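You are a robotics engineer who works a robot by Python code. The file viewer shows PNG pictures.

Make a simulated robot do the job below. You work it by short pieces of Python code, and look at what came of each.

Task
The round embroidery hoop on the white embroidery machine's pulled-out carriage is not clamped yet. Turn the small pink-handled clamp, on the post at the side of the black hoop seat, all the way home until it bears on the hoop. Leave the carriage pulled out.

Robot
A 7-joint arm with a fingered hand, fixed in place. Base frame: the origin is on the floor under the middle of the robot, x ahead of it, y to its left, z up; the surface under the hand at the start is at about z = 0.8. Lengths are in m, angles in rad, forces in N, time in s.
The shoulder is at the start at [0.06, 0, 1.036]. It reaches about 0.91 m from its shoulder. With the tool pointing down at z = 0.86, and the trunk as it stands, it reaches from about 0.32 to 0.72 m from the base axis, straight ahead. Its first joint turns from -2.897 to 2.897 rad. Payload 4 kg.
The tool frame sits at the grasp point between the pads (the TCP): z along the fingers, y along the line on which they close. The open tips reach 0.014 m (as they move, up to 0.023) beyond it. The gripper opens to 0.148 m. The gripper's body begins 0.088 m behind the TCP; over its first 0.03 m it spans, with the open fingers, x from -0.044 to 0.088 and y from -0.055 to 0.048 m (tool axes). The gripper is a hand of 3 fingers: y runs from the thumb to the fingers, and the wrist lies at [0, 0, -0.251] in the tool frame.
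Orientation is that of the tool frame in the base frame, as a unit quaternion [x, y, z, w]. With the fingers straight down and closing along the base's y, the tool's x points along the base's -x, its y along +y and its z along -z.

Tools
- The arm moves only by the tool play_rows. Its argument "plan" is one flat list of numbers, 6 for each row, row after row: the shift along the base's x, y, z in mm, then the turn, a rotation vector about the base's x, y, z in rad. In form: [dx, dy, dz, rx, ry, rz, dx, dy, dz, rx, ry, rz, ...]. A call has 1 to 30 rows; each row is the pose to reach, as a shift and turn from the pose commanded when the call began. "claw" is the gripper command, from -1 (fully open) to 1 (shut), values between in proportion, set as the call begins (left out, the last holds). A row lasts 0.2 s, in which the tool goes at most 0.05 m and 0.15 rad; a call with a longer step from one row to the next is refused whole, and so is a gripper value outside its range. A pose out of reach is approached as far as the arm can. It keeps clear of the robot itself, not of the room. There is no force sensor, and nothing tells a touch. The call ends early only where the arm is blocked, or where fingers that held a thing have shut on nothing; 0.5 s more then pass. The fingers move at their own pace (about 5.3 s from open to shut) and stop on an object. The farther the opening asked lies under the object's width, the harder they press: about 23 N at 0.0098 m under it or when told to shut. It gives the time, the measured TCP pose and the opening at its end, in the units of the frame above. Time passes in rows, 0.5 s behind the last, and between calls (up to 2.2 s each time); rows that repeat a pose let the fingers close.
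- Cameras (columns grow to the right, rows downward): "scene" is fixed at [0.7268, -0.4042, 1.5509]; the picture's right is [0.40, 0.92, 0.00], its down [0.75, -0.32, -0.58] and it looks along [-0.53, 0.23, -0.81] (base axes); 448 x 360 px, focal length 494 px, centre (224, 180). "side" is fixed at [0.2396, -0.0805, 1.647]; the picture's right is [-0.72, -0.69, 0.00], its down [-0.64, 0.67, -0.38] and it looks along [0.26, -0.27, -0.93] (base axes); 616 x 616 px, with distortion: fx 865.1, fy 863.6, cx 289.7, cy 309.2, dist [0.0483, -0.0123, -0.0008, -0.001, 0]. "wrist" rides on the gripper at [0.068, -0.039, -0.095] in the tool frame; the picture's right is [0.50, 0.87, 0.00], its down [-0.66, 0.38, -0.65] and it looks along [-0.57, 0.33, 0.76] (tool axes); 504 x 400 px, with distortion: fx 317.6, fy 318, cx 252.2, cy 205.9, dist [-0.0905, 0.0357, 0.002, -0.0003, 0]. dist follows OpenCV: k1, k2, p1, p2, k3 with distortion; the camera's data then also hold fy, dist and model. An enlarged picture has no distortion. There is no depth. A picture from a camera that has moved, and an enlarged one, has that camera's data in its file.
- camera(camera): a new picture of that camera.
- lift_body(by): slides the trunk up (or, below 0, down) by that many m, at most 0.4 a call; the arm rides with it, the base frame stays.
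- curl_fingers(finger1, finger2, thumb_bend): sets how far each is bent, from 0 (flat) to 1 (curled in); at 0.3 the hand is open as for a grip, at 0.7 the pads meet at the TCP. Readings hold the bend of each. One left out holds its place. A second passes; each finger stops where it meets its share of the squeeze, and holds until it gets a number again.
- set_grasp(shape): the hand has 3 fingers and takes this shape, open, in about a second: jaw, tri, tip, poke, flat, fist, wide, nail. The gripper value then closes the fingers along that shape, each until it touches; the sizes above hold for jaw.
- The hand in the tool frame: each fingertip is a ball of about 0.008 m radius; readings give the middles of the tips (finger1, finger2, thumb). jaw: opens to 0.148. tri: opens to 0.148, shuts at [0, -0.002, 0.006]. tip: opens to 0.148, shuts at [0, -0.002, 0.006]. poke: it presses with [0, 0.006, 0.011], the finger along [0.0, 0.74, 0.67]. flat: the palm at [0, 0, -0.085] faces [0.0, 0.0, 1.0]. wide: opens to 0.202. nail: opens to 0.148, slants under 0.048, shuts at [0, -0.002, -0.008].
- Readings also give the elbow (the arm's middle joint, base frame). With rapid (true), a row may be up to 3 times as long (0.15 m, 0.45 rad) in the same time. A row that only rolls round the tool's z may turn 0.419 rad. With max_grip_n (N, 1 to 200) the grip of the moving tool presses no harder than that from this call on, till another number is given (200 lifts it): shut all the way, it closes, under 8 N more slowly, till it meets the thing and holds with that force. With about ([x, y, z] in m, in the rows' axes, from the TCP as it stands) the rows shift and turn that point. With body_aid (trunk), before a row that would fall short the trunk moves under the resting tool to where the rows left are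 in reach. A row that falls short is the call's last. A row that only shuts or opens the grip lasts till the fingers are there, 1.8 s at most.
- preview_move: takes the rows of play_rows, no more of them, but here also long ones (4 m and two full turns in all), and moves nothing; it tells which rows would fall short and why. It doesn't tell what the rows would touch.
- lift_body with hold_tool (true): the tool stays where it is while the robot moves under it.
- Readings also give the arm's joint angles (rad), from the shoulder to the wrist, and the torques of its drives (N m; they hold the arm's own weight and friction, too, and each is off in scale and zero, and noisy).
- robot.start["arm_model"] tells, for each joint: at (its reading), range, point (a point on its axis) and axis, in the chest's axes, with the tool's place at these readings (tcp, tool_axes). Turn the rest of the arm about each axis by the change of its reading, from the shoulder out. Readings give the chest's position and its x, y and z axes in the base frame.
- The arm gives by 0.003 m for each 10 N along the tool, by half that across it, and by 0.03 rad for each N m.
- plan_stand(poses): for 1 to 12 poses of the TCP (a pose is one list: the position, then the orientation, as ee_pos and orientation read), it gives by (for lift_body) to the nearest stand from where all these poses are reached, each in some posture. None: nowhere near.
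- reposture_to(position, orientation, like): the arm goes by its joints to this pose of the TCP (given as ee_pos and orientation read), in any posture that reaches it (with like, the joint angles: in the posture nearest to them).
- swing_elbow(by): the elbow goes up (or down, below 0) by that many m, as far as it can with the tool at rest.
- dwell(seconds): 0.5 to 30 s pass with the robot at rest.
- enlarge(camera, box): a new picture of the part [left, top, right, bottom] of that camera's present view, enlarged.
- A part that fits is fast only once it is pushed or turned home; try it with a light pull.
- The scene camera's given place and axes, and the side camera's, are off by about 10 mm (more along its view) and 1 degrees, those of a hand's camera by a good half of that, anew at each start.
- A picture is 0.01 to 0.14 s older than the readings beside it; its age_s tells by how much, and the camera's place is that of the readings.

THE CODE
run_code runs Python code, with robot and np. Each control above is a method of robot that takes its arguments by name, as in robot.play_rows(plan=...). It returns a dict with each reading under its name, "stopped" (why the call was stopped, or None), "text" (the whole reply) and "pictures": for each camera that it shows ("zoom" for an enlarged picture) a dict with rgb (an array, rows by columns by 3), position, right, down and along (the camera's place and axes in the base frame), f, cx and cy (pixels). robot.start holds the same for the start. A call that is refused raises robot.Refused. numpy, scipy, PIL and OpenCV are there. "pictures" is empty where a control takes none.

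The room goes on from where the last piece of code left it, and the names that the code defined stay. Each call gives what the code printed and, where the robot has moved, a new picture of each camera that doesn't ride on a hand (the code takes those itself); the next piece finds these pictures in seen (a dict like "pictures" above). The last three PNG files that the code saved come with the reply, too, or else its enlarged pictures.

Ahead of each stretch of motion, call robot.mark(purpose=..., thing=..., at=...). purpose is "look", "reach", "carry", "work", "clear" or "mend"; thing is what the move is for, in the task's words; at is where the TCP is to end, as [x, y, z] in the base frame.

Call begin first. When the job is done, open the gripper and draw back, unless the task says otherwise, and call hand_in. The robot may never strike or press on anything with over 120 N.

Request:
begin()

```text
The code runs in /workdir/runs/start0.
clock: 0.0
ee_pos: [0.3402, -0.3202, 1.1246]
orientation: [0.001, 1.0, 0.0, 0.0]
width: 0.1476
shape: jaw
bend: [0.3, 0.3, 0.3]
fingertips: [[0.0711, 0.0416, 0.0063], [-0.071, 0.0406, 0.0057], [-0.0004, -0.0826, 0.006]]
joint angles: [1.042, 0.199, 0.232, 1.442, -0.045, 1.506, -2.381]
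joint torques: [0.39, -11.03, 0.22, -5.99, -0.08, -0.04, -0.01]
elbow: [0.1188, -0.0819, 1.3581]
trunk travel left (down, up): [-0.471, 0.119]
chest position: [0.0003, -0.0012, 1.0371]
chest axes: [[1.0, 0.0, 0.0], [0.0, 1.0, 0.0], [0.0, 0.0, 1.0]]
at 0 s; pictures: scene, side
```

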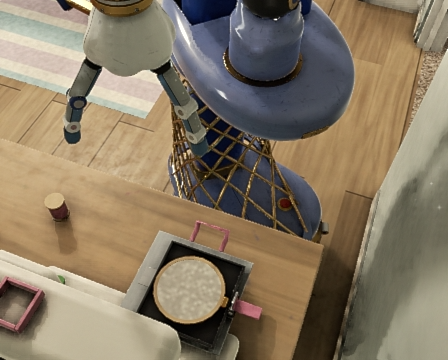

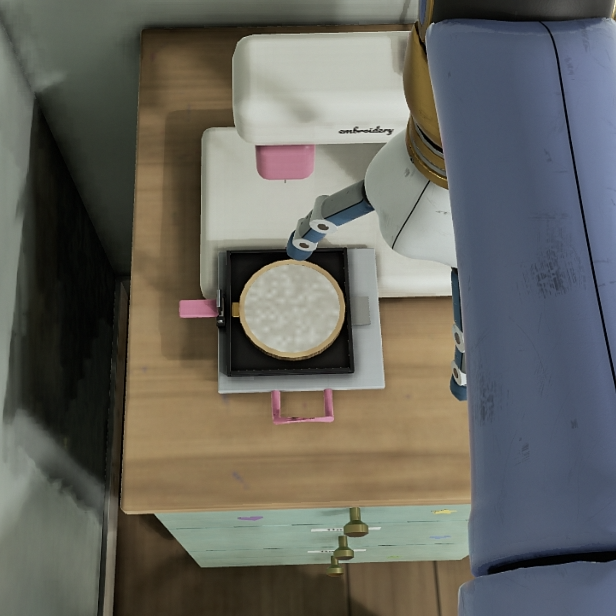

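```python
from PIL import Image
print({k:v for k,v in robot.start.items() if k not in('pictures','text')})
a=robot.enlarge(camera='side',box=[165,255,275,365])
b=robot.enlarge(camera='scene',box=[200,270,280,350])
w=robot.camera(camera='wrist')
for n,r in (('a',a),('b',b),('w',w)):
    for k,p in r['pictures'].items():
        print(n,k,{kk:vv for kk,vv in p.items() if kk!='rgb'},p['rgb'].shape)
        Image.fromarray(p['rgb']).save(n+'.png')
```

```text
{'stopped': None, 'clock': 0.0, 'ee_pos': [0.3402, -0.3202, 1.1246], 'orientation': [0.001, 1.0, 0.0, 0.0], 'width': 0.1476, 'shape': 'jaw', 'bend': [0.3, 0.3, 0.3], 'fingertips': [[0.0711, 0.0416, 0.0063], [-0.071, 0.0406, 0.0057], [-0.0004, -0.0826, 0.006]], 'joint angles': [1.042, 0.199, 0.232, 1.442, -0.045, 1.506, -2.381], 'joint torques': [0.39, -11.03, 0.22, -5.99, -0.08, -0.04, -0.01], 'elbow': [0.1188, -0.0819, 1.3581], 'trunk travel left (down, up)': [-0.471, 0.119], 'chest position': [0.0003, -0.0012, 1.0371], 'chest axes': [[1.0, 0.0, 0.0], [0.0, 1.0, 0.0], [0.0, 0.0, 1.0]], 'arm_model': {'at': [1.04266, 0.19844, 0.23283, 1.44129, -0.0452, 1.50674, -2.38133], 'range': [[-2.86234, 2.86234], [-1.46608, 2.05949], [-2.56563, 2.56563], [0.03491, 2.56563], [-2.86234, 2.86234], [-2.00713, 2.00713], [-3.00197, 3.00197]], 'point': [[0.06, 0.0, -0.1617], [0.06, 0.0, 0.0002], [0.07, -0.0172, 0.0992], [0.1183, -0.0831, 0.3232], [0.1898, -0.1609, 0.353], [0.3409, -0.32, 0.339], [0.3409, -0.32, 0.269]], 'axis': [[0.0, 0.0, -1.0], [0.8637, 0.504, 0.0], [0.0994, -0.1703, 0.9804], [0.7264, 0.6858, 0.0455], [0.6872, -0.7236, -0.0637], [0.7251, 0.6886, 0.0004], [0.0005, 0.0, -1.0]], 'slides': [False, False, False, False, False, False, False], 'tcp': [0.341, -0.32, 0.0883], 'tool_axes': [[-1.0, 0.0006, -0.0005], [0.0006, 1.0,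 0.0], [0.0005, 0.0, -1.0]]}}
a zoom {'position': array([ 0.2396, -0.0805,  1.647 ]), 'right': array([-0.7236, -0.6902,  0.    ]), 'down': array([-0.6384,  0.6694, -0.3799]), 'along': array([ 0.2622, -0.2749, -0.925 ]), 'f': 4840.5, 'cx': 697.2, 'cy': 303.3, 'age_s': 0.019} (616, 616, 3)
b zoom {'position': array([ 0.7268, -0.4042,  1.5509]), 'right': array([0.3986, 0.9171, 0.    ]), 'down': array([ 0.7454, -0.3239, -0.5827]), 'along': array([-0.5344,  0.2322, -0.8127]), 'f': 2225.5, 'cx': 152.0, 'cy': -405.0, 'age_s': 0.045} (360, 448, 3)
w wrist {'position': array([ 0.2731, -0.3587,  1.2207]), 'right': array([-4.998e-01,  8.661e-01, -6.000e-04]), 'down': array([0.6555, 0.3786, 0.6534]), 'along': array([ 0.5662,  0.3262, -0.757 ]), 'f': 317.6, 'cx': 252.2, 'cy': 205.9, 'fy': 318.0, 'dist': array([-0.0905,  0.0357,  0.002 , -0.0003,  0.    ]), 'model': 'radial', 'age_s': 0.015} (400, 504, 3)
at 0 s; pictures: a.png, b.png, w.png
```

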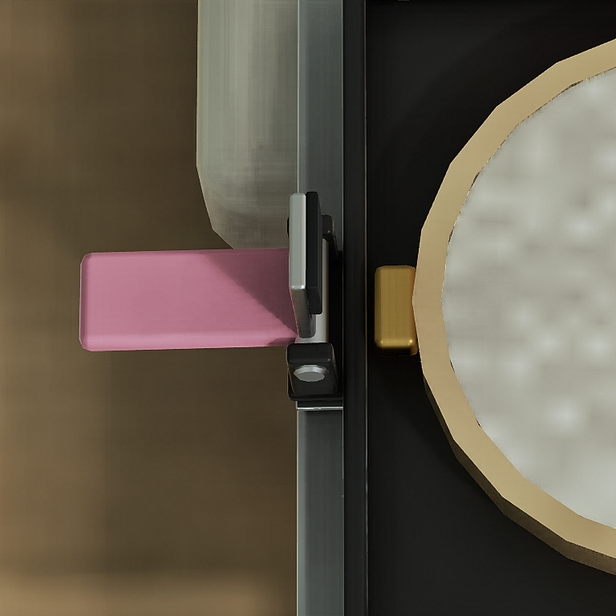

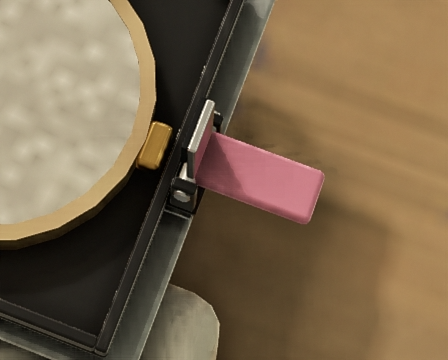

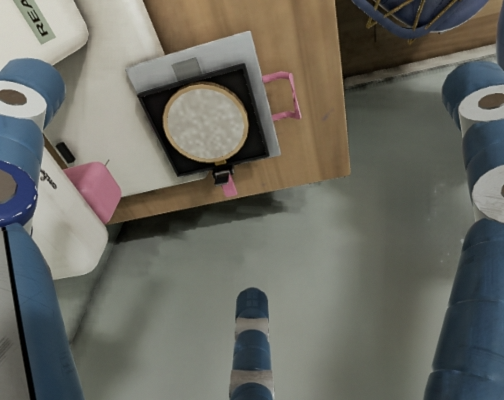

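```python
a=robot.enlarge(camera='side',box=[170,275,250,355])
b=robot.enlarge(camera='scene',box=[212,280,272,328])
c=robot.enlarge(camera='wrist',box=[185,145,265,209])
P={}
for n,r in (('a',a),('b',b),('c',c)):
    for k,p in r['pictures'].items():
        P[n]=p
        print(n,k,{kk:vv for kk,vv in p.items() if kk!='rgb'},p['rgb'].shape)
        im=Image.fromarray(p['rgb']); im=im.resize((im.width*2,im.height*2),Image.LANCZOS); im.save(n+'.png')
```

```text
a zoom {'position': array([ 0.2396, -0.0805,  1.647 ]), 'right': array([-0.7236, -0.6902,  0.    ]), 'down': array([-0.6384,  0.6694, -0.3799]), 'along': array([ 0.2622, -0.2749, -0.925 ]), 'f': 6647.9, 'cx': 919.7, 'cy': 263.3, 'age_s': 0.019} (616, 616, 3)
b zoom {'position': array([ 0.7268, -0.4042,  1.5509]), 'right': array([0.3986, 0.9171, 0.    ]), 'down': array([ 0.7454, -0.3239, -0.5827]), 'along': array([-0.5344,  0.2322, -0.8127]), 'f': 3692.6, 'cx': 89.6, 'cy': -745.9, 'age_s': 0.045} (360, 448, 3)
c zoom {'position': array([ 0.2731, -0.3587,  1.2207]), 'right': array([-4.998e-01,  8.661e-01, -6.000e-04]), 'down': array([0.6555, 0.3786, 0.6534]), 'along': array([ 0.5662,  0.3262, -0.757 ]), 'f': 1947.3, 'cx': 420.2, 'cy': 376.3, 'age_s': 0.015} (396, 504, 3)
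at 0 s; pictures: a.png, b.png, c.png
```

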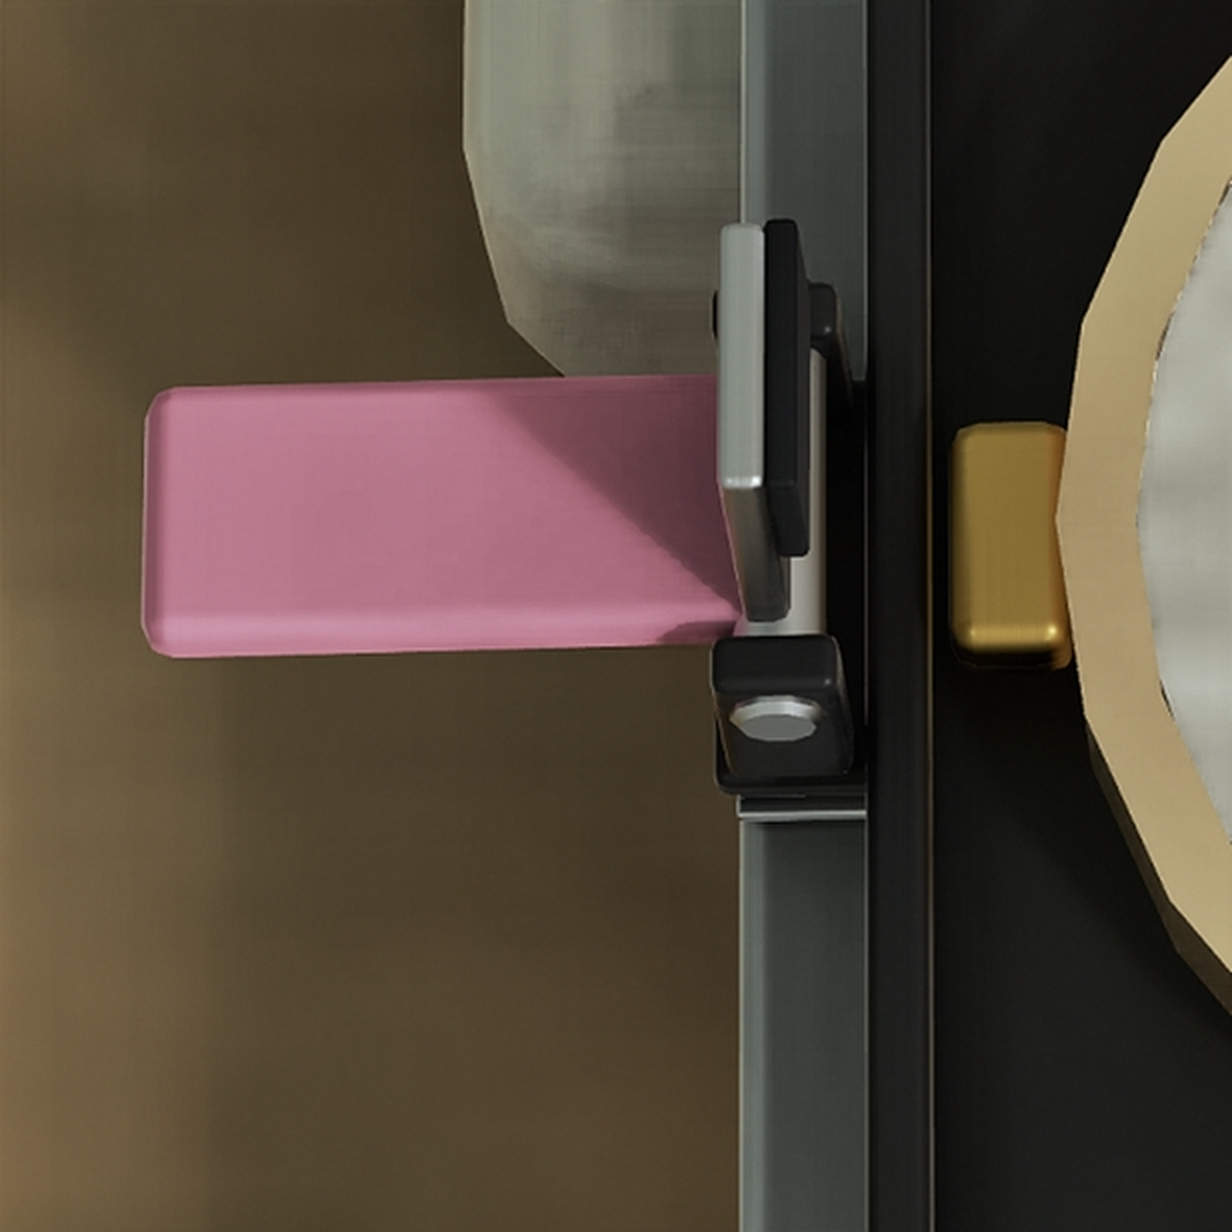

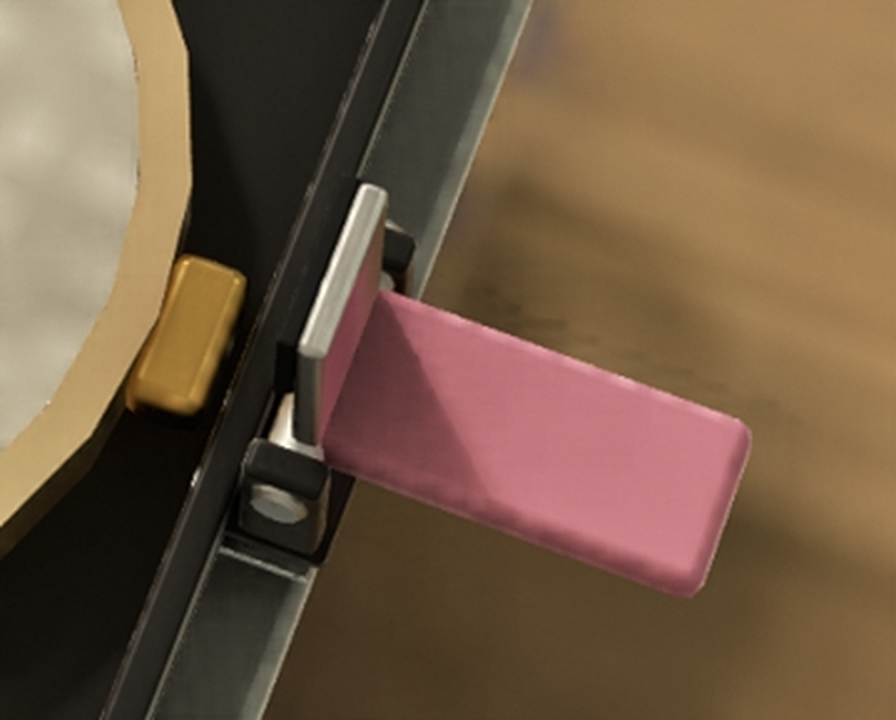

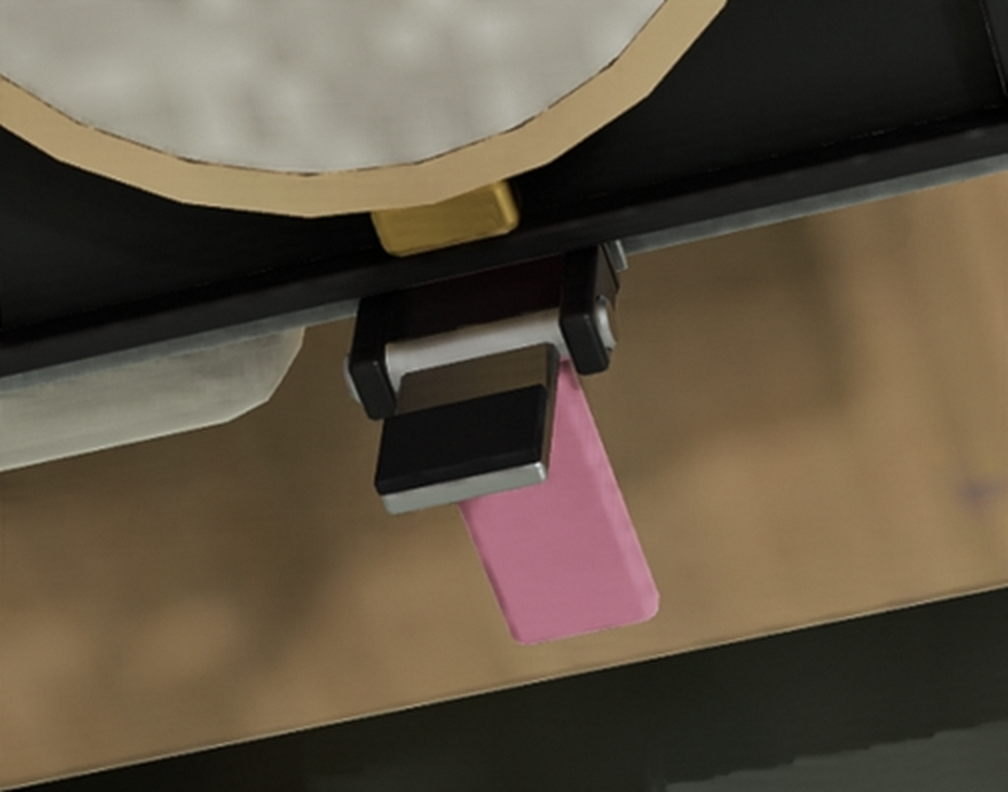

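```python
import cv2
def ray(p,u,v,s=1):
    u=(u+0.5)/s-0.5; v=(v+0.5)/s-0.5
    if 'dist' in p and p.get('dist') is not None:
        K=np.array([[p['f'],0,p['cx']],[0,p.get('fy',p['f']),p['cy']],[0,0,1]])
        x,y=cv2.undistortPoints(np.array([[[u,v]]],float),K,np.array(p['dist']))[0,0]
    else:
        x=(u-p['cx'])/p['f']; y=(v-p['cy'])/p['f']
    d=np.array(p['along'])+x*np.array(p['right'])+y*np.array(p['down'])
    return np.array(p['position'],float),d/np.linalg.norm(d)
def tri(rs):
    A=np.zeros((3,3));B=np.zeros(3)
    for o,d in rs:
        M=np.eye(3)-np.outer(d,d);A+=M;B+=M@o
    X=np.linalg.solve(A,B)
    return X,[round(float(np.linalg.norm(np.cross(X-o,d)))*1000,1) for o,d in rs]
pts={'tipF':dict(a=(150,630),b=(748,425),c=(658,612)),
'tipB':dict(a=(150,392),b=(697,588),c=(518,645)),
'footF':dict(a=(742,485),b=(373,188),c=(545,473)),
'footB':dict(a=(742,225),b=(312,355),c=(385,505)),
'pinF':dict(a=(775,720),c=(609,322)),
'pinB':dict(b=(277,505),c=(348,378)),
'tabF':dict(a=(955,640),b=(245,272),c=(520,228)),
'tabB':dict(a=(955,428),b=(198,402),c=(388,256)),
}
np.set_printoptions(precision=4,suppress=True)
for n,d in pts.items():
    print(n,*tri([ray(P[k],*uv,2) for k,uv in d.items()]))
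    if len(d)==3:
        for ks in ('ab','ac','bc'):
            print('    ',ks,*tri([ray(P[k],*d[k],2) for k in ks]))
S0=robot.start['pictures']
W0=w['pictures']['wrist']
z1=robot.enlarge(camera='side',box=[110,220,420,530])['pictures']['zoom']
z2=robot.enlarge(camera='scene',box=[110,190,330,360])['pictures']['zoom']
z3=robot.enlarge(camera='wrist',box=[105,15,365,225])['pictures']['zoom']
for n,p in (('z1',z1),('z2',z2),('z3',z3)):
    P[n]=p
    im=Image.fromarray(p['rgb']); im=im.resize((im.width*2,im.height*2),Image.LANCZOS); im.save(n+'.png')
```

```text
tipF [ 0.5189 -0.2413  0.8833] [13.7, 13.4, 1.0]
     ab [ 0.5193 -0.2414  0.8849] [13.5, 13.5]
     ac [ 0.5343 -0.234   0.8617] [0.9, 0.9]
     bc [ 0.5129 -0.2488  0.8895] [5.2, 5.2]
tipB [ 0.5309 -0.2524  0.8829] [13.5, 13.3, 0.7]
     ab [ 0.5312 -0.2526  0.8842] [13.4, 13.4]
     ac [ 0.5469 -0.2457  0.8612] [0.4, 0.4]
     bc [ 0.5249 -0.2598  0.889 ] [5.2, 5.2]
footF [ 0.4919 -0.268   0.9061] [13.4, 13.5, 1.0]
     ab [ 0.4923 -0.2684  0.9071] [13.4, 13.4]
     ac [ 0.5062 -0.2616  0.8851] [0.6, 0.6]
     bc [ 0.4864 -0.2751  0.9124] [5.7, 5.7]
footB [ 0.5042 -0.28    0.9056] [13.3, 13.3, 1.1]
     ab [ 0.5047 -0.2802  0.907 ] [13.3, 13.3]
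     ac [ 0.5193 -0.2743  0.8841] [0.5, 0.5]
     bc [ 0.4985 -0.2867  0.9113] [5.6, 5.6]
pinF [ 0.5019 -0.2577  0.8596] [0.8, 0.8]
pinB [ 0.5024 -0.2914  0.8883] [5.7, 5.7]
tabF [ 0.4845 -0.2769  0.8781] [13.8, 14.1, 1.2]
     ab [ 0.485  -0.2773  0.8791] [13.9, 13.9]
     ac [ 0.4992 -0.2707  0.8542] [0.9, 0.9]
     bc [ 0.479  -0.284   0.8849] [6.1, 6.1]
tabB [ 0.4946 -0.2868  0.8782] [13.6, 13.5, 1.0]
     ab [ 0.4951 -0.287   0.8798] [13.6, 13.6]
     ac [ 0.5103 -0.2815  0.8532] [0.7, 0.7]
     bc [ 0.4891 -0.2936  0.8845] [5.7, 5.7]
at 0 s; pictures: z1.png, z2.png, z3.png
```

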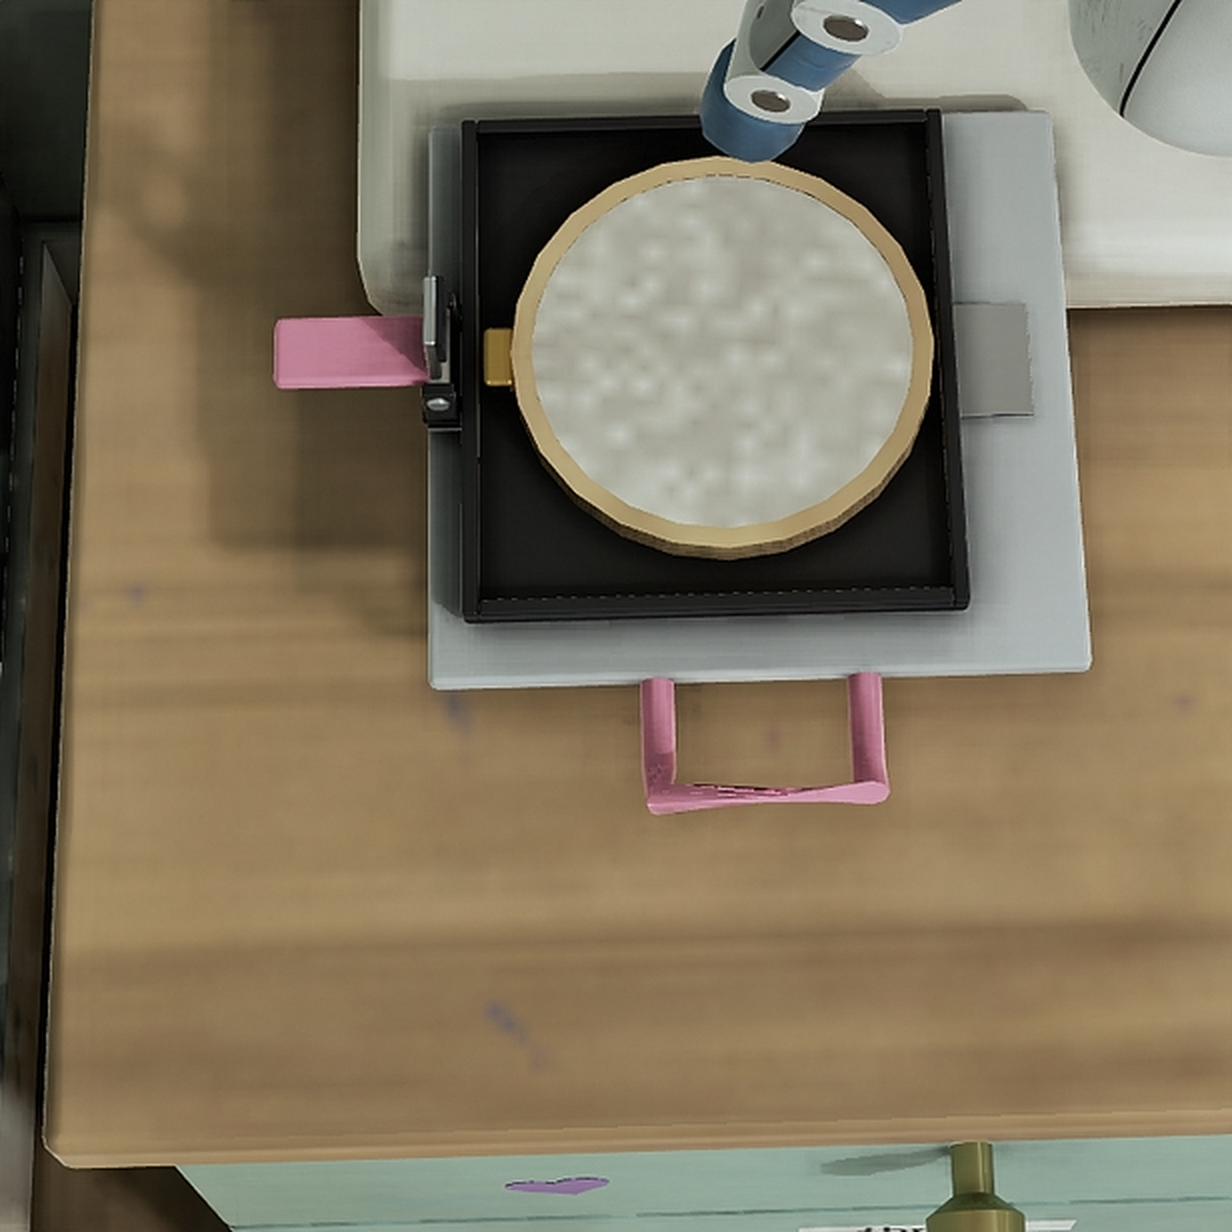

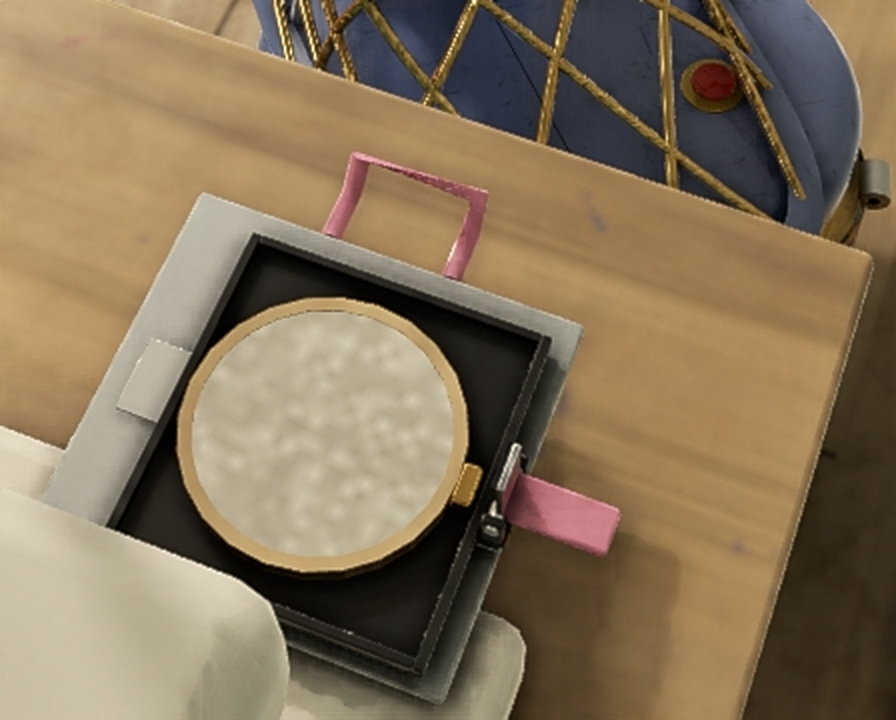

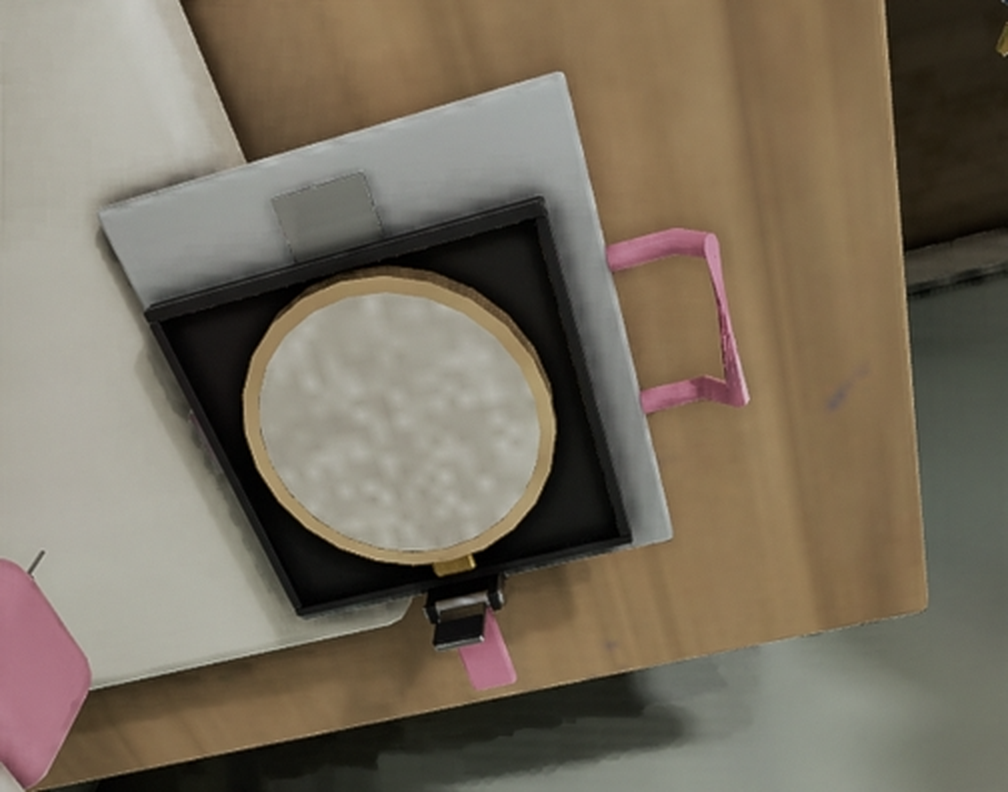

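```python
from scipy.spatial.transform import Rotation as Rot
from PIL import ImageDraw
def proj(p,X):
    d=np.array(X)-np.array(p['position'])
    x=d@np.array(p['right'])/(d@np.array(p['along'])); y=d@np.array(p['down'])/(d@np.array(p['along']))
    if p.get('dist') is not None:
        k1,k2,p1,p2,k3=p['dist']; r2=x*x+y*y; g=1+k1*r2+k2*r2*r2+k3*r2**3
        x,y=x*g+2*p1*x*y+p2*(r2+2*x*x), y*g+p1*(r2+2*y*y)+2*p2*x*y
    return np.array([p['f']*x+p['cx'],p.get('fy',p['f'])*y+p['cy']])
def tips(r):
    return np.array(r['ee_pos'])+Rot.from_quat(r['orientation']).apply(np.array(r['fingertips']))
T0=tips(robot.start);print(T0)
def show(p,name,s=2,balls=(),marks=()):
    im=Image.fromarray(p['rgb']); im=im.resize((im.width*s,im.height*s),Image.LANCZOS); d=ImageDraw.Draw(im)
    for X in balls:
        u,v=(proj(p,X)+.5)*s-.5; r=0.008*p['f']*s/((X-p['position'])@p['along'])
        if r>0: d.ellipse([u-r,v-r,u+r,v+r],outline=(255,0,0))
    for X in marks:
        u,v=(proj(p,X)+.5)*s-.5; d.line([u-5,v,u+5,v],fill=(0,255,0)); d.line([u,v-5,u,v+5],fill=(0,255,0))
    im.save(name+'.png')
P['f1']=robot.enlarge(camera='side',box=[260,170,500,410])['pictures']['zoom']
P['f2']=robot.enlarge(camera='scene',box=[50,30,230,174])['pictures']['zoom']
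P['w0']=W0
show(P['f1'],'f1',balls=T0);show(P['f2'],'f2',balls=T0);show(W0,'w0',balls=T0)
```

```text
[[ 0.2692 -0.2785  1.1183]
 [ 0.4113 -0.2797  1.1189]
 [ 0.3404 -0.4028  1.1186]]
at 0 s; pictures: f1.png, f2.png, w0.png
```

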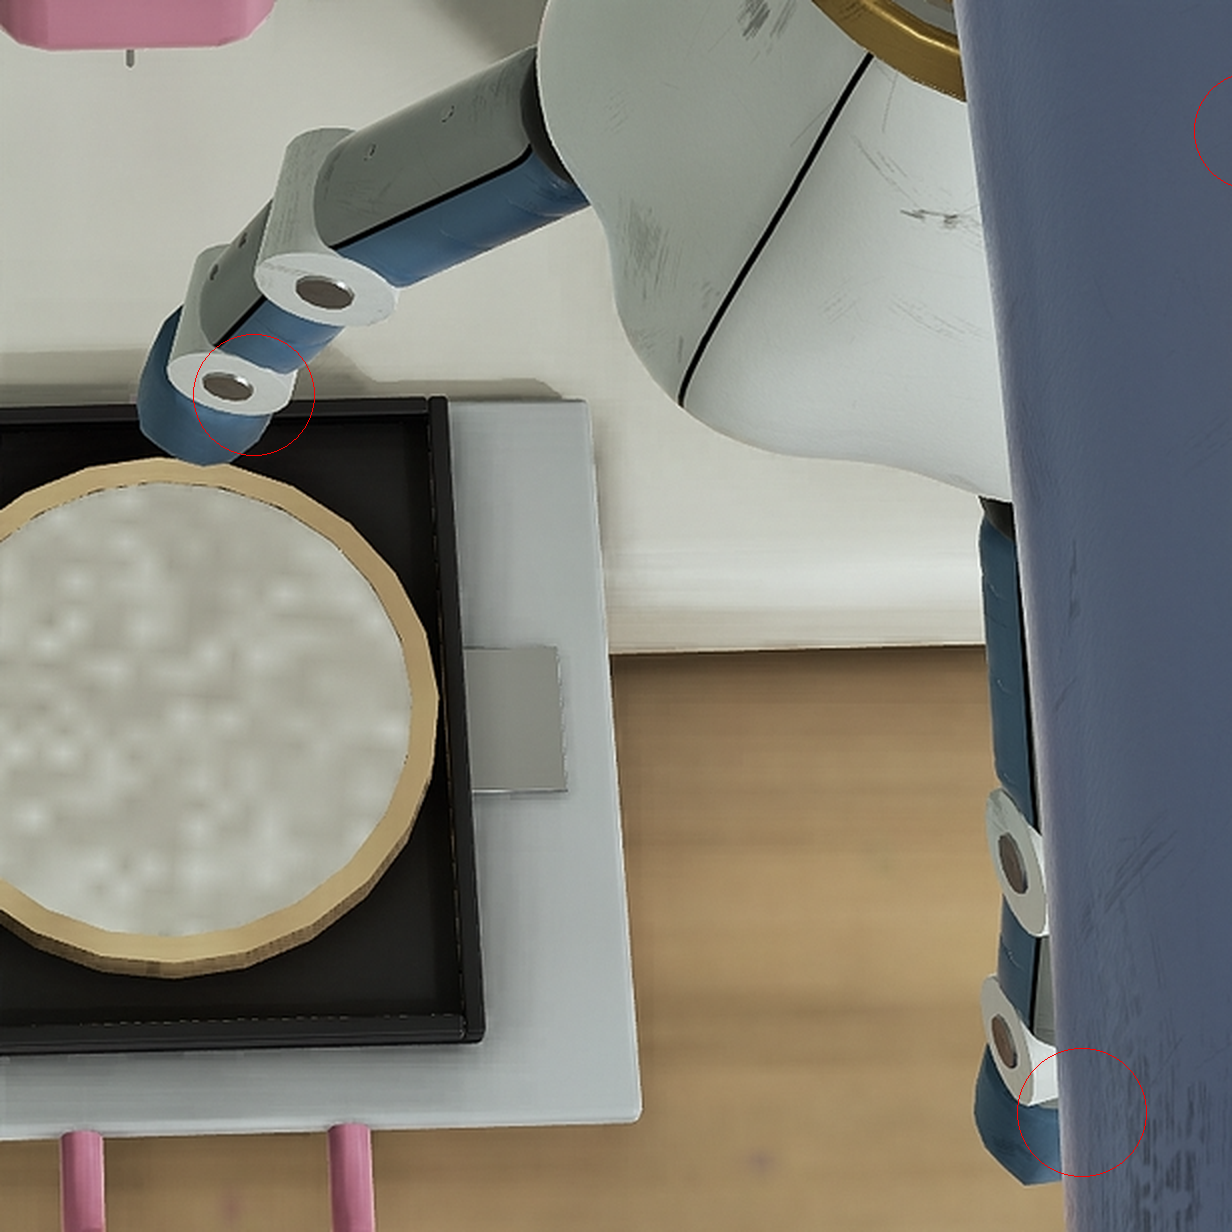

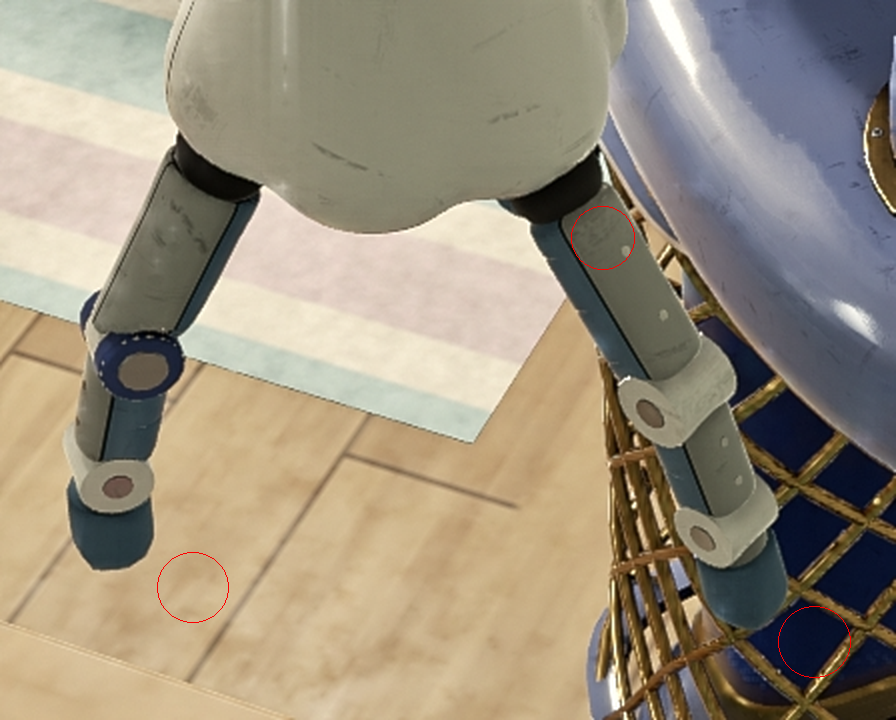

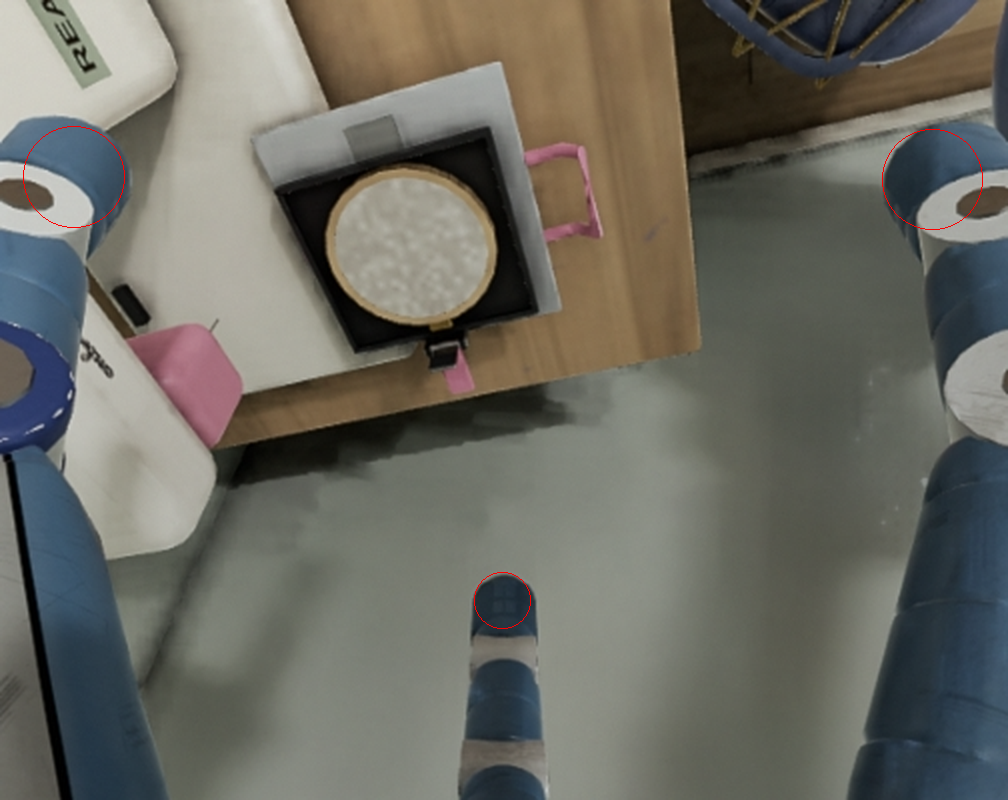

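```python
from scipy.optimize import least_squares
cam_of={'a':'side','z1':'side','f1':'side','s0':'side','b':'scene','z2':'scene','f2':'scene','c0':'scene','c':'wrist','z3':'wrist','w0':'wrist'}
P['s0']=S0['side'];P['c0']=S0['scene']
pts.update({
'carFR':dict(z1=(1091,667),z2=(203,193),z3=(564,71)),
'carFL':dict(z1=(430,686),z2=(584,325),z3=(672,540)),
'carBR':dict(z1=(1050,112),z3=(99,213)),
'carBL':dict(z1=(430,126),z2=(441,703)),
'seatFR':dict(z1=(968,598),z2=(254,233),z3=(543,203)),
'seatFL':dict(z1=(463,612),z2=(551,338),z3=(632,543)),
'seatBL':dict(z1=(462,121),z2=(423,675),z3=(300,616)),
'seatBR':dict(z1=(941,109),z3=(145,316)),
'tabcorner':dict(z1=(48,1150),z2=(872,255),z3=(928,607)),
'stain':dict(z1=(505,1020),z2=(598,220),z3=(838,397)),
'stain2':dict(z1=(137,594),z2=(738,546),z3=(611,648)),
'patchF':dict(z1=(1033,415),z2=(151,339),z3=(364,171)),
'patchB':dict(z1=(1026,303),z2=(117,407),z3=(272,199)),
'hL':dict(z1=(652,808),z2=(487,192),z3=(745,402)),
'hR':dict(z1=(884,793),z2=(354,156),z3=(712,238)),
'needle':dict(f1=(130,66),z3=(44,551)),
'rimIn':dict(a=(1138,520),b=(114,282),c=(318,175)),
'rimOut':dict(a=(1056,520),b=(160,315),c=(318,217)),
})
del pts['rimIn'],pts['rimOut']
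known=[('f1',(203,403),T0[1]),('f1',(1040,1118),T0[0]),('f2',(111,535),T0[2]),('f2',(745,592),T0[1]),('w0',(76,175),T0[2]),('w0',(504,602),T0[1]),('w0',(933,176),T0[0])]
CI={'side':0,'scene':1,'wrist':2}
def corr(p,c):
    R=np.array([p['right'],p['down'],p['along']]).T
    q=dict(p); q['position']=np.array(p['position'])+R@c[:3]
    R2=R@Rot.from_rotvec(c[3:]).as_matrix()
    q['right'],q['down'],q['along']=R2.T
    return q
def BA():
    names=list(pts)
    X0=np.array([tri([ray(P[k],*uv,2) for k,uv in pts[n].items()])[0] for n in names])
    def res(x):
        C=x[:18].reshape(3,6);X=x[18:].reshape(-1,3);r=[]
        Q={k:corr(P[k],C[CI[cam_of[k]]]) for k in cam_of}
        def e(k,uv,Xp,sig):
            p=Q[k];return (proj(p,Xp)-((np.array(uv)+.5)/2-.5))/p['f']*((Xp-p['position'])@p['along'])/sig
        for n,Xp in zip(names,X):
            for k,uv in pts[n].items(): r+=list(e(k,uv,Xp,0.0007))
        for k,uv,Xp in known: r+=list(e(k,uv,Xp,0.001))
        for i in range(3):
            s=0.55 if i==2 else 1
            r+=list(C[i]/(s*np.array([.008,.008,.015,.015,.015,.015])))
        return np.array(r)
    o=least_squares(res,np.r_[np.zeros(18),X0.ravel()],loss='soft_l1')
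    return o.x[:18].reshape(3,6),dict(zip(names,o.x[18:].reshape(-1,3))),o
C,X,o=BA()
print(C,o.cost,np.abs(o.fun).max())
for n in X: print(n,X[n])
```

```text
[[ 0.004  -0.0036  0.0034 -0.0042  0.0038  0.0081]
 [ 0.0029  0.0082  0.0035 -0.0047  0.0231  0.0012]
 [-0.0003  0.0002  0.0007  0.0012 -0.0008 -0.0025]] 8.731139357330331 1.5403448421411152
tipF [ 0.5262 -0.2382  0.8721]
tipB [ 0.5382 -0.2497  0.8721]
footF [ 0.4987 -0.2652  0.8951]
footB [ 0.511  -0.2775  0.8949]
pinF [ 0.4941 -0.2612  0.8708]
pinB [ 0.5149 -0.2822  0.871 ]
tabF [ 0.4911 -0.274   0.8661]
tabB [ 0.5012 -0.2842  0.8665]
carFR [ 0.3383 -0.3247  0.8512]
carFL [ 0.4508 -0.2132  0.8536]
carBR [ 0.4422 -0.4289  0.854 ]
carBL [ 0.5557 -0.3185  0.8522]
seatFR [ 0.3693 -0.3141  0.8632]
seatFL [ 0.4547 -0.2294  0.8639]
seatBL [ 0.5471 -0.3216  0.8619]
seatBR [ 0.4598 -0.4056  0.8663]
tabcorner [ 0.449  -0.0751  0.8009]
stain [ 0.3899 -0.1732  0.8038]
stain2 [ 0.536  -0.1867  0.8045]
patchF [ 0.3907 -0.3636  0.8536]
patchB [ 0.4116 -0.3843  0.8547]
hL [ 0.3894 -0.2256  0.8641]
hR [ 0.3525 -0.2654  0.8619]
needle [ 0.5483 -0.4095  0.8843]
at 0 s; pictures: none, as the robot has not moved
```

```python
Q={k:corr(P[k],C[CI[cam_of[k]]]) for k in cam_of}
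H=(X['pinF']+X['pinB'])/2
av=X['carBL']-X['carFL']+X['carBR']-X['carFR']+X['seatBL']-X['seatFL'];av[2]=0;av/=np.linalg.norm(av)
uv_=np.array([-av[1],av[0],0]);zv=np.array([0,0,1.])
L=lambda Xp:np.array([(Xp-H)@uv_,(Xp-H)@av,(Xp-H)@zv])*1000
print(H,av,uv_)
for n in X: print(n,L(X[n]).round(1))
def onz(r,z): o,d=r; return o+d*(z-o[2])/d[2]
print('wall',[L(onz(ray(Q[k],*uv),0)).round() for k,uv in (('c0',(374,197)),('c0',(333,355)),('w0',(345,79)),('w0',(490,47)),('s0',(118,300)),('s0',(113,600)))])
for n,d in {'headTop':dict(s0=(235,112),w0=(92,271),c0=(178,337)),'headBot':dict(s0=(242,143),w0=(108,238)),'pinkblk':dict(s0=(260,178),w0=(121,195))}.items():
    x,e=tri([ray(Q[k],*uv) for k,uv in d.items()]);print(n,L(x).round(),e)
def Rtool(lean=0,yaw=0):
    # tool y points inward; lean>0 puts the wrist outward
    R=Rot.from_matrix(np.array([av,-uv_,-zv]).T)
    return Rot.from_rotvec(-av*lean)*Rot.from_rotvec(zv*yaw)*R
print(Rtool(.2).as_matrix())
poses=[list(H+uv_*.05-zv*.01)+list(Rtool(.15).as_quat()),list(H+uv_*.01+zv*.04)+list(Rtool(0).as_quat())]
print(robot.plan_stand(poses=poses)['text'])
```

```text
[ 0.5045 -0.2717  0.8709] [ 0.7067 -0.7076  0.    ] [0.7076 0.7067 0.    ]
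tipF [39.  -8.4  1.2]
tipB [39.4  8.2  1.2]
footF [ 0.5 -8.7 24.2]
footB [ 0.5  8.6 24. ]
pinF [  0.1 -14.7  -0.1]
pinB [-0.1 14.7  0.1]
tabF [-11.1  -7.9  -4.8]
tabB [-11.1   6.5  -4.4]
carFR [-155.1  -80.   -19.7]
carFL [  3.4 -79.4 -17.3]
carBR [-155.2   67.1  -16.9]
carBL [  3.2  69.3 -18.7]
seatFR [-125.6  -65.5   -7.7]
seatFL [ -5.3 -65.1  -7. ]
seatBL [-5.1 65.4 -9. ]
seatBR [-126.3   63.2   -4.6]
tabcorner [  99.6 -178.4  -70. ]
stain [ -11.4 -150.7  -67.1]
stain2 [ 82.3 -37.9 -66.4]
patchF [-145.5  -15.5  -17.3]
patchB [-145.3   14.   -16.2]
hL [ -48.9 -113.9   -6.8]
hR [-103.1 -111.9   -9. ]
needle [-66.4 128.5  13.4]
wall [array([ 259., -914., -871.]), array([ 251., -287., -871.]), array([ 260., -337., -871.]), array([ 266., -872., -871.]), array([ 274.,  381., -871.]), array([ 256., -205., -871.])]
headTop [-25. 114. 159.] [1.7, 1.4, 0.5]
headBot [-29. 110. 118.] [1.3, 1.3]
pinkblk [-42. 106.  63.] [0.9, 0.9]
[[ 0.7067 -0.6935 -0.1406]
 [-0.7076 -0.6926 -0.1404]
 [ 0.      0.1987 -0.9801]]
by: 0.1
at 0 s; pictures: scene, side
```

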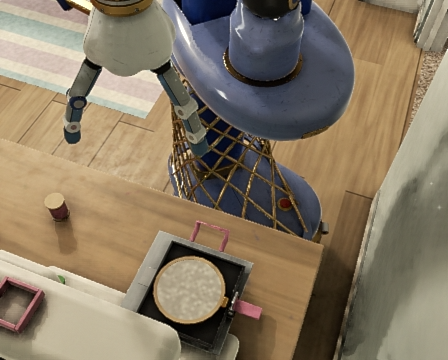

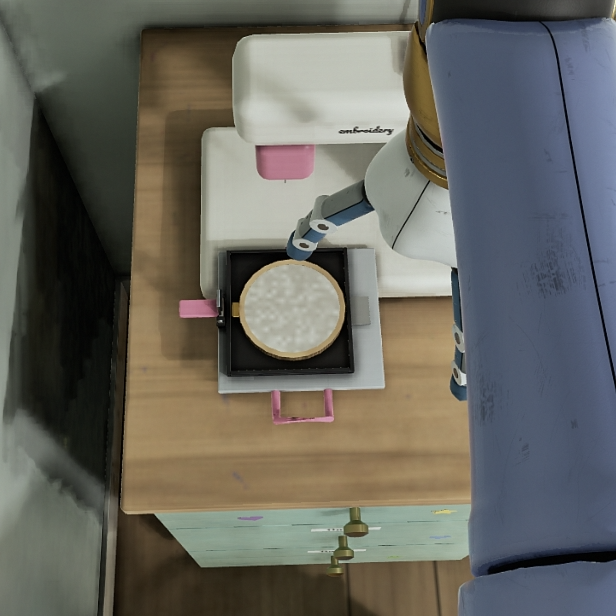

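```python
cmd_p=np.array(robot.start['ee_pos']);cmd_R=Rot.from_quat(robot.start['orientation'])
def rows(poses):
    out=[]
    for p,R in poses: out+=list((p-cmd_p)*1000)+list((R*cmd_R.inv()).as_rotvec())
    return [float(v) for v in out]
def approach(pe,lean,n,sign=-1):
    R1=Rtool(0); ang=(R1*cmd_R.inv()).as_rotvec()[2]
    if sign<0: ang-=2*np.pi
    out=[]
    for i in range(1,n+1):
        t=i/n
        out.append((cmd_p+(pe-cmd_p)*t,Rot.from_rotvec(-av*lean*t)*Rot.from_rotvec(zv*ang*t)*cmd_R))
    return out
for sign in(-1,1):
  for lean in (0,0.3):
    ps=approach(H+uv_*.05-zv*.01,lean,12,sign)+[(H+uv_*.01+zv*.04,Rtool(lean))]
    print(sign,lean,robot.preview_move(plan=rows(ps))['text'])
```

```text
-1 0 would fall short: row 10, 11, 12, 13 (row 10: joint 7 at its end (1 is at the shoulder); short by 0.006 m and 1.274 rad; another posture of the arm reaches the last pose; with body_aid the robot looks for a place from which the rows are in reach)
fingertips at the last pose, as now bent (base frame): [[0.534, -0.344, 0.905], [0.433, -0.243, 0.905], [0.57, -0.206, 0.905]]
-1 0.3 would fall short: row 10, 11, 12, 13 (row 10: joint 6, 7 at its end (1 is at the shoulder); short by 0.007 m and 1.309 rad; another posture of the arm reaches the last pose; with body_aid the robot looks for a place from which the rows are in reach)
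fingertips at the last pose, as now bent (base frame): [[0.534, -0.344, 0.917], [0.433, -0.243, 0.917], [0.567, -0.21, 0.881]]
1 0 would fall short: row 9, 10, 11, 12, 13 (row 9: joint 7 at its end (1 is at the shoulder); short by 0.004 m and 0.035 rad; another posture of the arm reaches the last pose; with body_aid the robot looks for a place from which the rows are in reach)
fingertips at the last pose, as now bent (base frame): [[0.534, -0.344, 0.905], [0.433, -0.243, 0.905], [0.57, -0.206, 0.905]]
1 0.3 would fall short: row 10, 11, 12, 13 (row 10: joint 6, 7 at its end (1 is at the shoulder); short by 0.029 m and 0.209 rad; another posture of the arm reaches the last pose; with body_aid the robot looks for a place from which the rows are in reach)
fingertips at the last pose, as now bent (base frame): [[0.534, -0.344, 0.917], [0.433, -0.243, 0.917], [0.567, -0.21, 0.881]]
at 0 s; pictures: scene, side
```

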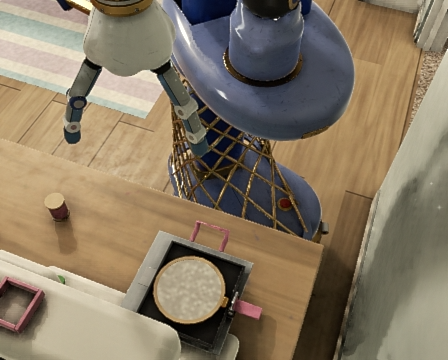

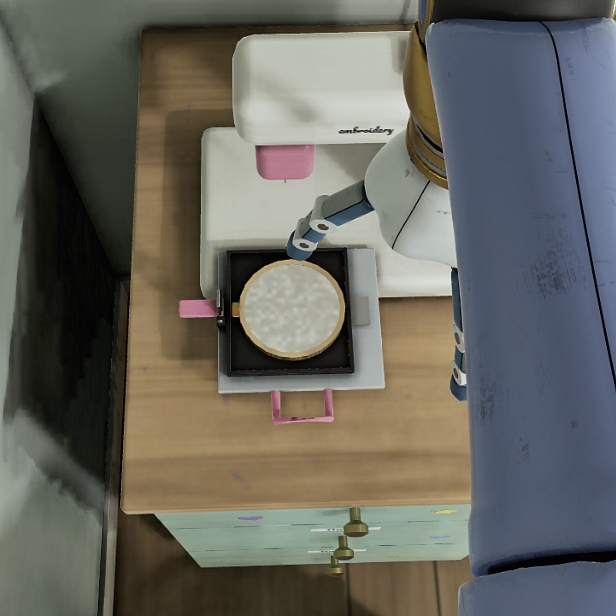

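```python
def rows(poses):
    out=[];prev=np.zeros(3)
    for p,R in poses:
        rv=(R*cmd_R.inv()).as_rotvec();n=np.linalg.norm(rv)
        if n>1e-6:
            alt=rv*(1-2*np.pi/n)
            if np.linalg.norm(alt-prev)<np.linalg.norm(rv-prev): rv=alt
        prev=rv
        out+=list((p-cmd_p)*1000)+list(rv)
    return [float(v) for v in out]
for lean in (0,0.15,0.3):
    ps=approach(H+uv_*.055-zv*.012,lean,12,-1)+[(H+uv_*.01+zv*.04,Rtool(lean))]
    print(lean,robot.preview_move(plan=rows(ps))['text'])
am=robot.start['arm_model']
def FK(q,dz=0):
    R=Rot.identity();t=np.zeros(3);pts_=[]
    for i in range(7):
        p=np.array(am['point'][i]);ax=np.array(am['axis'][i]);Ri=Rot.from_rotvec(ax*(q[i]-am['at'][i]))
        pts_.append(R.apply(p)+t)
        t=t+R.apply(p-Ri.apply(p));R=R*Ri
    ch=np.array(robot.start['chest position'])+[0,0,dz]
    return R.apply(am['tcp'])+t+ch,R*Rot.from_matrix(np.array(am['tool_axes']).T),np.array(pts_)+ch
def IK(p,R,q0):
    def f(q):
        a,b,_=FK(q);return np.r_[(a-p)*10,(b*R.inv()).as_rotvec(),0.003*(q-q0)]
    return least_squares(f,q0).x
for lean in (0,.15,.3):
    q=np.array(am['at'])
    for p,R in approach(H+uv_*.055-zv*.012,lean,12,-1): q=IK(p,R,q)
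    print(lean,q,[L(x).round() for x in FK(q)[2][[3,5]]])
```

```text
0 every row is in reach
fingertips at the last pose, as now bent (base frame): [[0.534, -0.344, 0.905], [0.433, -0.243, 0.905], [0.57, -0.206, 0.905]]
0.15 every row is in reach
fingertips at the last pose, as now bent (base frame): [[0.533, -0.344, 0.911], [0.433, -0.244, 0.911], [0.569, -0.208, 0.893]]
0.3 every row is in reach
fingertips at the last pose, as now bent (base frame): [[0.534, -0.344, 0.917], [0.433, -0.243, 0.917], [0.567, -0.21, 0.881]]
0 [ 0.2228  0.7495 -0.3436  1.4594  0.2798  0.9811  1.7196] [array([   2., -284.,  389.]), array([ 55.,   0., 239.])]
0.15 [ 0.1456  0.7977 -0.38    1.3896  0.1482  1.0503  1.8546] [array([  24., -285.,  377.]), array([ 92.,   0., 236.])]
0.3 [ 0.0842  0.8594 -0.4048  1.3091  0.0314  1.1385  1.9664] [array([  45., -285.,  361.]), array([129.,   0., 227.])]
at 0 s; pictures: scene, side
```

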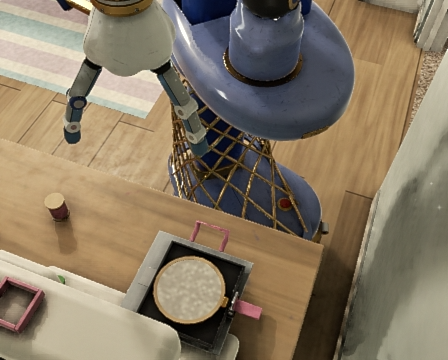

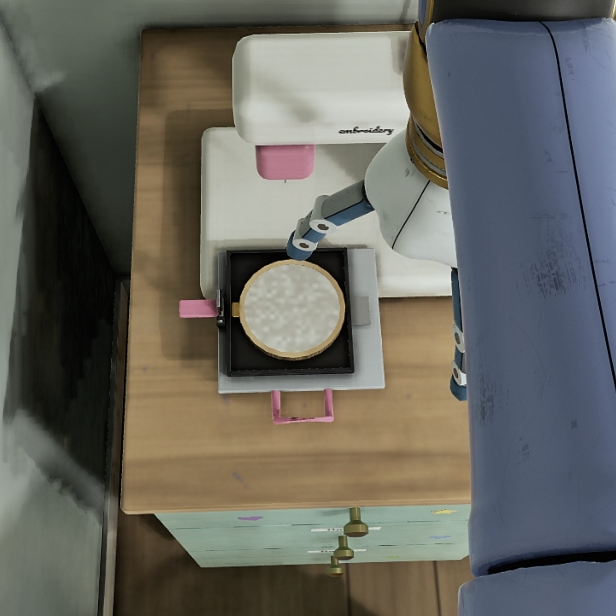

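```python
pre=H+uv_*.062+zv*.022
robot.mark(purpose='reach',thing='pink-handled clamp',at=[float(v) for v in pre])
r=robot.set_grasp(shape='poke');print(r['text'])
T=tips(r)
pw=robot.camera(camera='wrist')['pictures']['wrist']
ps_=robot.enlarge(camera='scene',box=[50,30,230,174])['pictures']['zoom']
pd_=robot.enlarge(camera='side',box=[260,120,540,400])['pictures']['zoom']
show(corr(pw,C[2]),'w',balls=T);show(corr(ps_,C[1]),'sc',balls=T);show(corr(pd_,C[0]),'sd',s=1,balls=T)
```

```text
clock: 1.6
ee_pos: [0.3402, -0.3202, 1.1246]
orientation: [0.001, 1.0, 0.0, 0.0]
width: 0.0
shape: poke
bend: [0.78, 0.78, 0.94]
fingertips: [[0.0149, 0.0084, -0.0288], [-0.0155, 0.0086, -0.0292], [-0.0004, 0.0041, 0.005]]
joint angles: [1.042, 0.199, 0.232, 1.442, -0.045, 1.506, -2.381]
joint torques: [0.5, -11.29, -0.05, -6.22, -0.04, 0.03, -0.01]
elbow: [0.1188, -0.0819, 1.3581]
trunk travel left (down, up): [-0.471, 0.119]
chest position: [0.0003, -0.0012, 1.0371]
chest axes: [[1.0, 0.0, 0.0], [0.0, 1.0, 0.0], [0.0, 0.0, 1.0]]
at 2 s; pictures: scene, side, w.png, sc.png, sd.png
```

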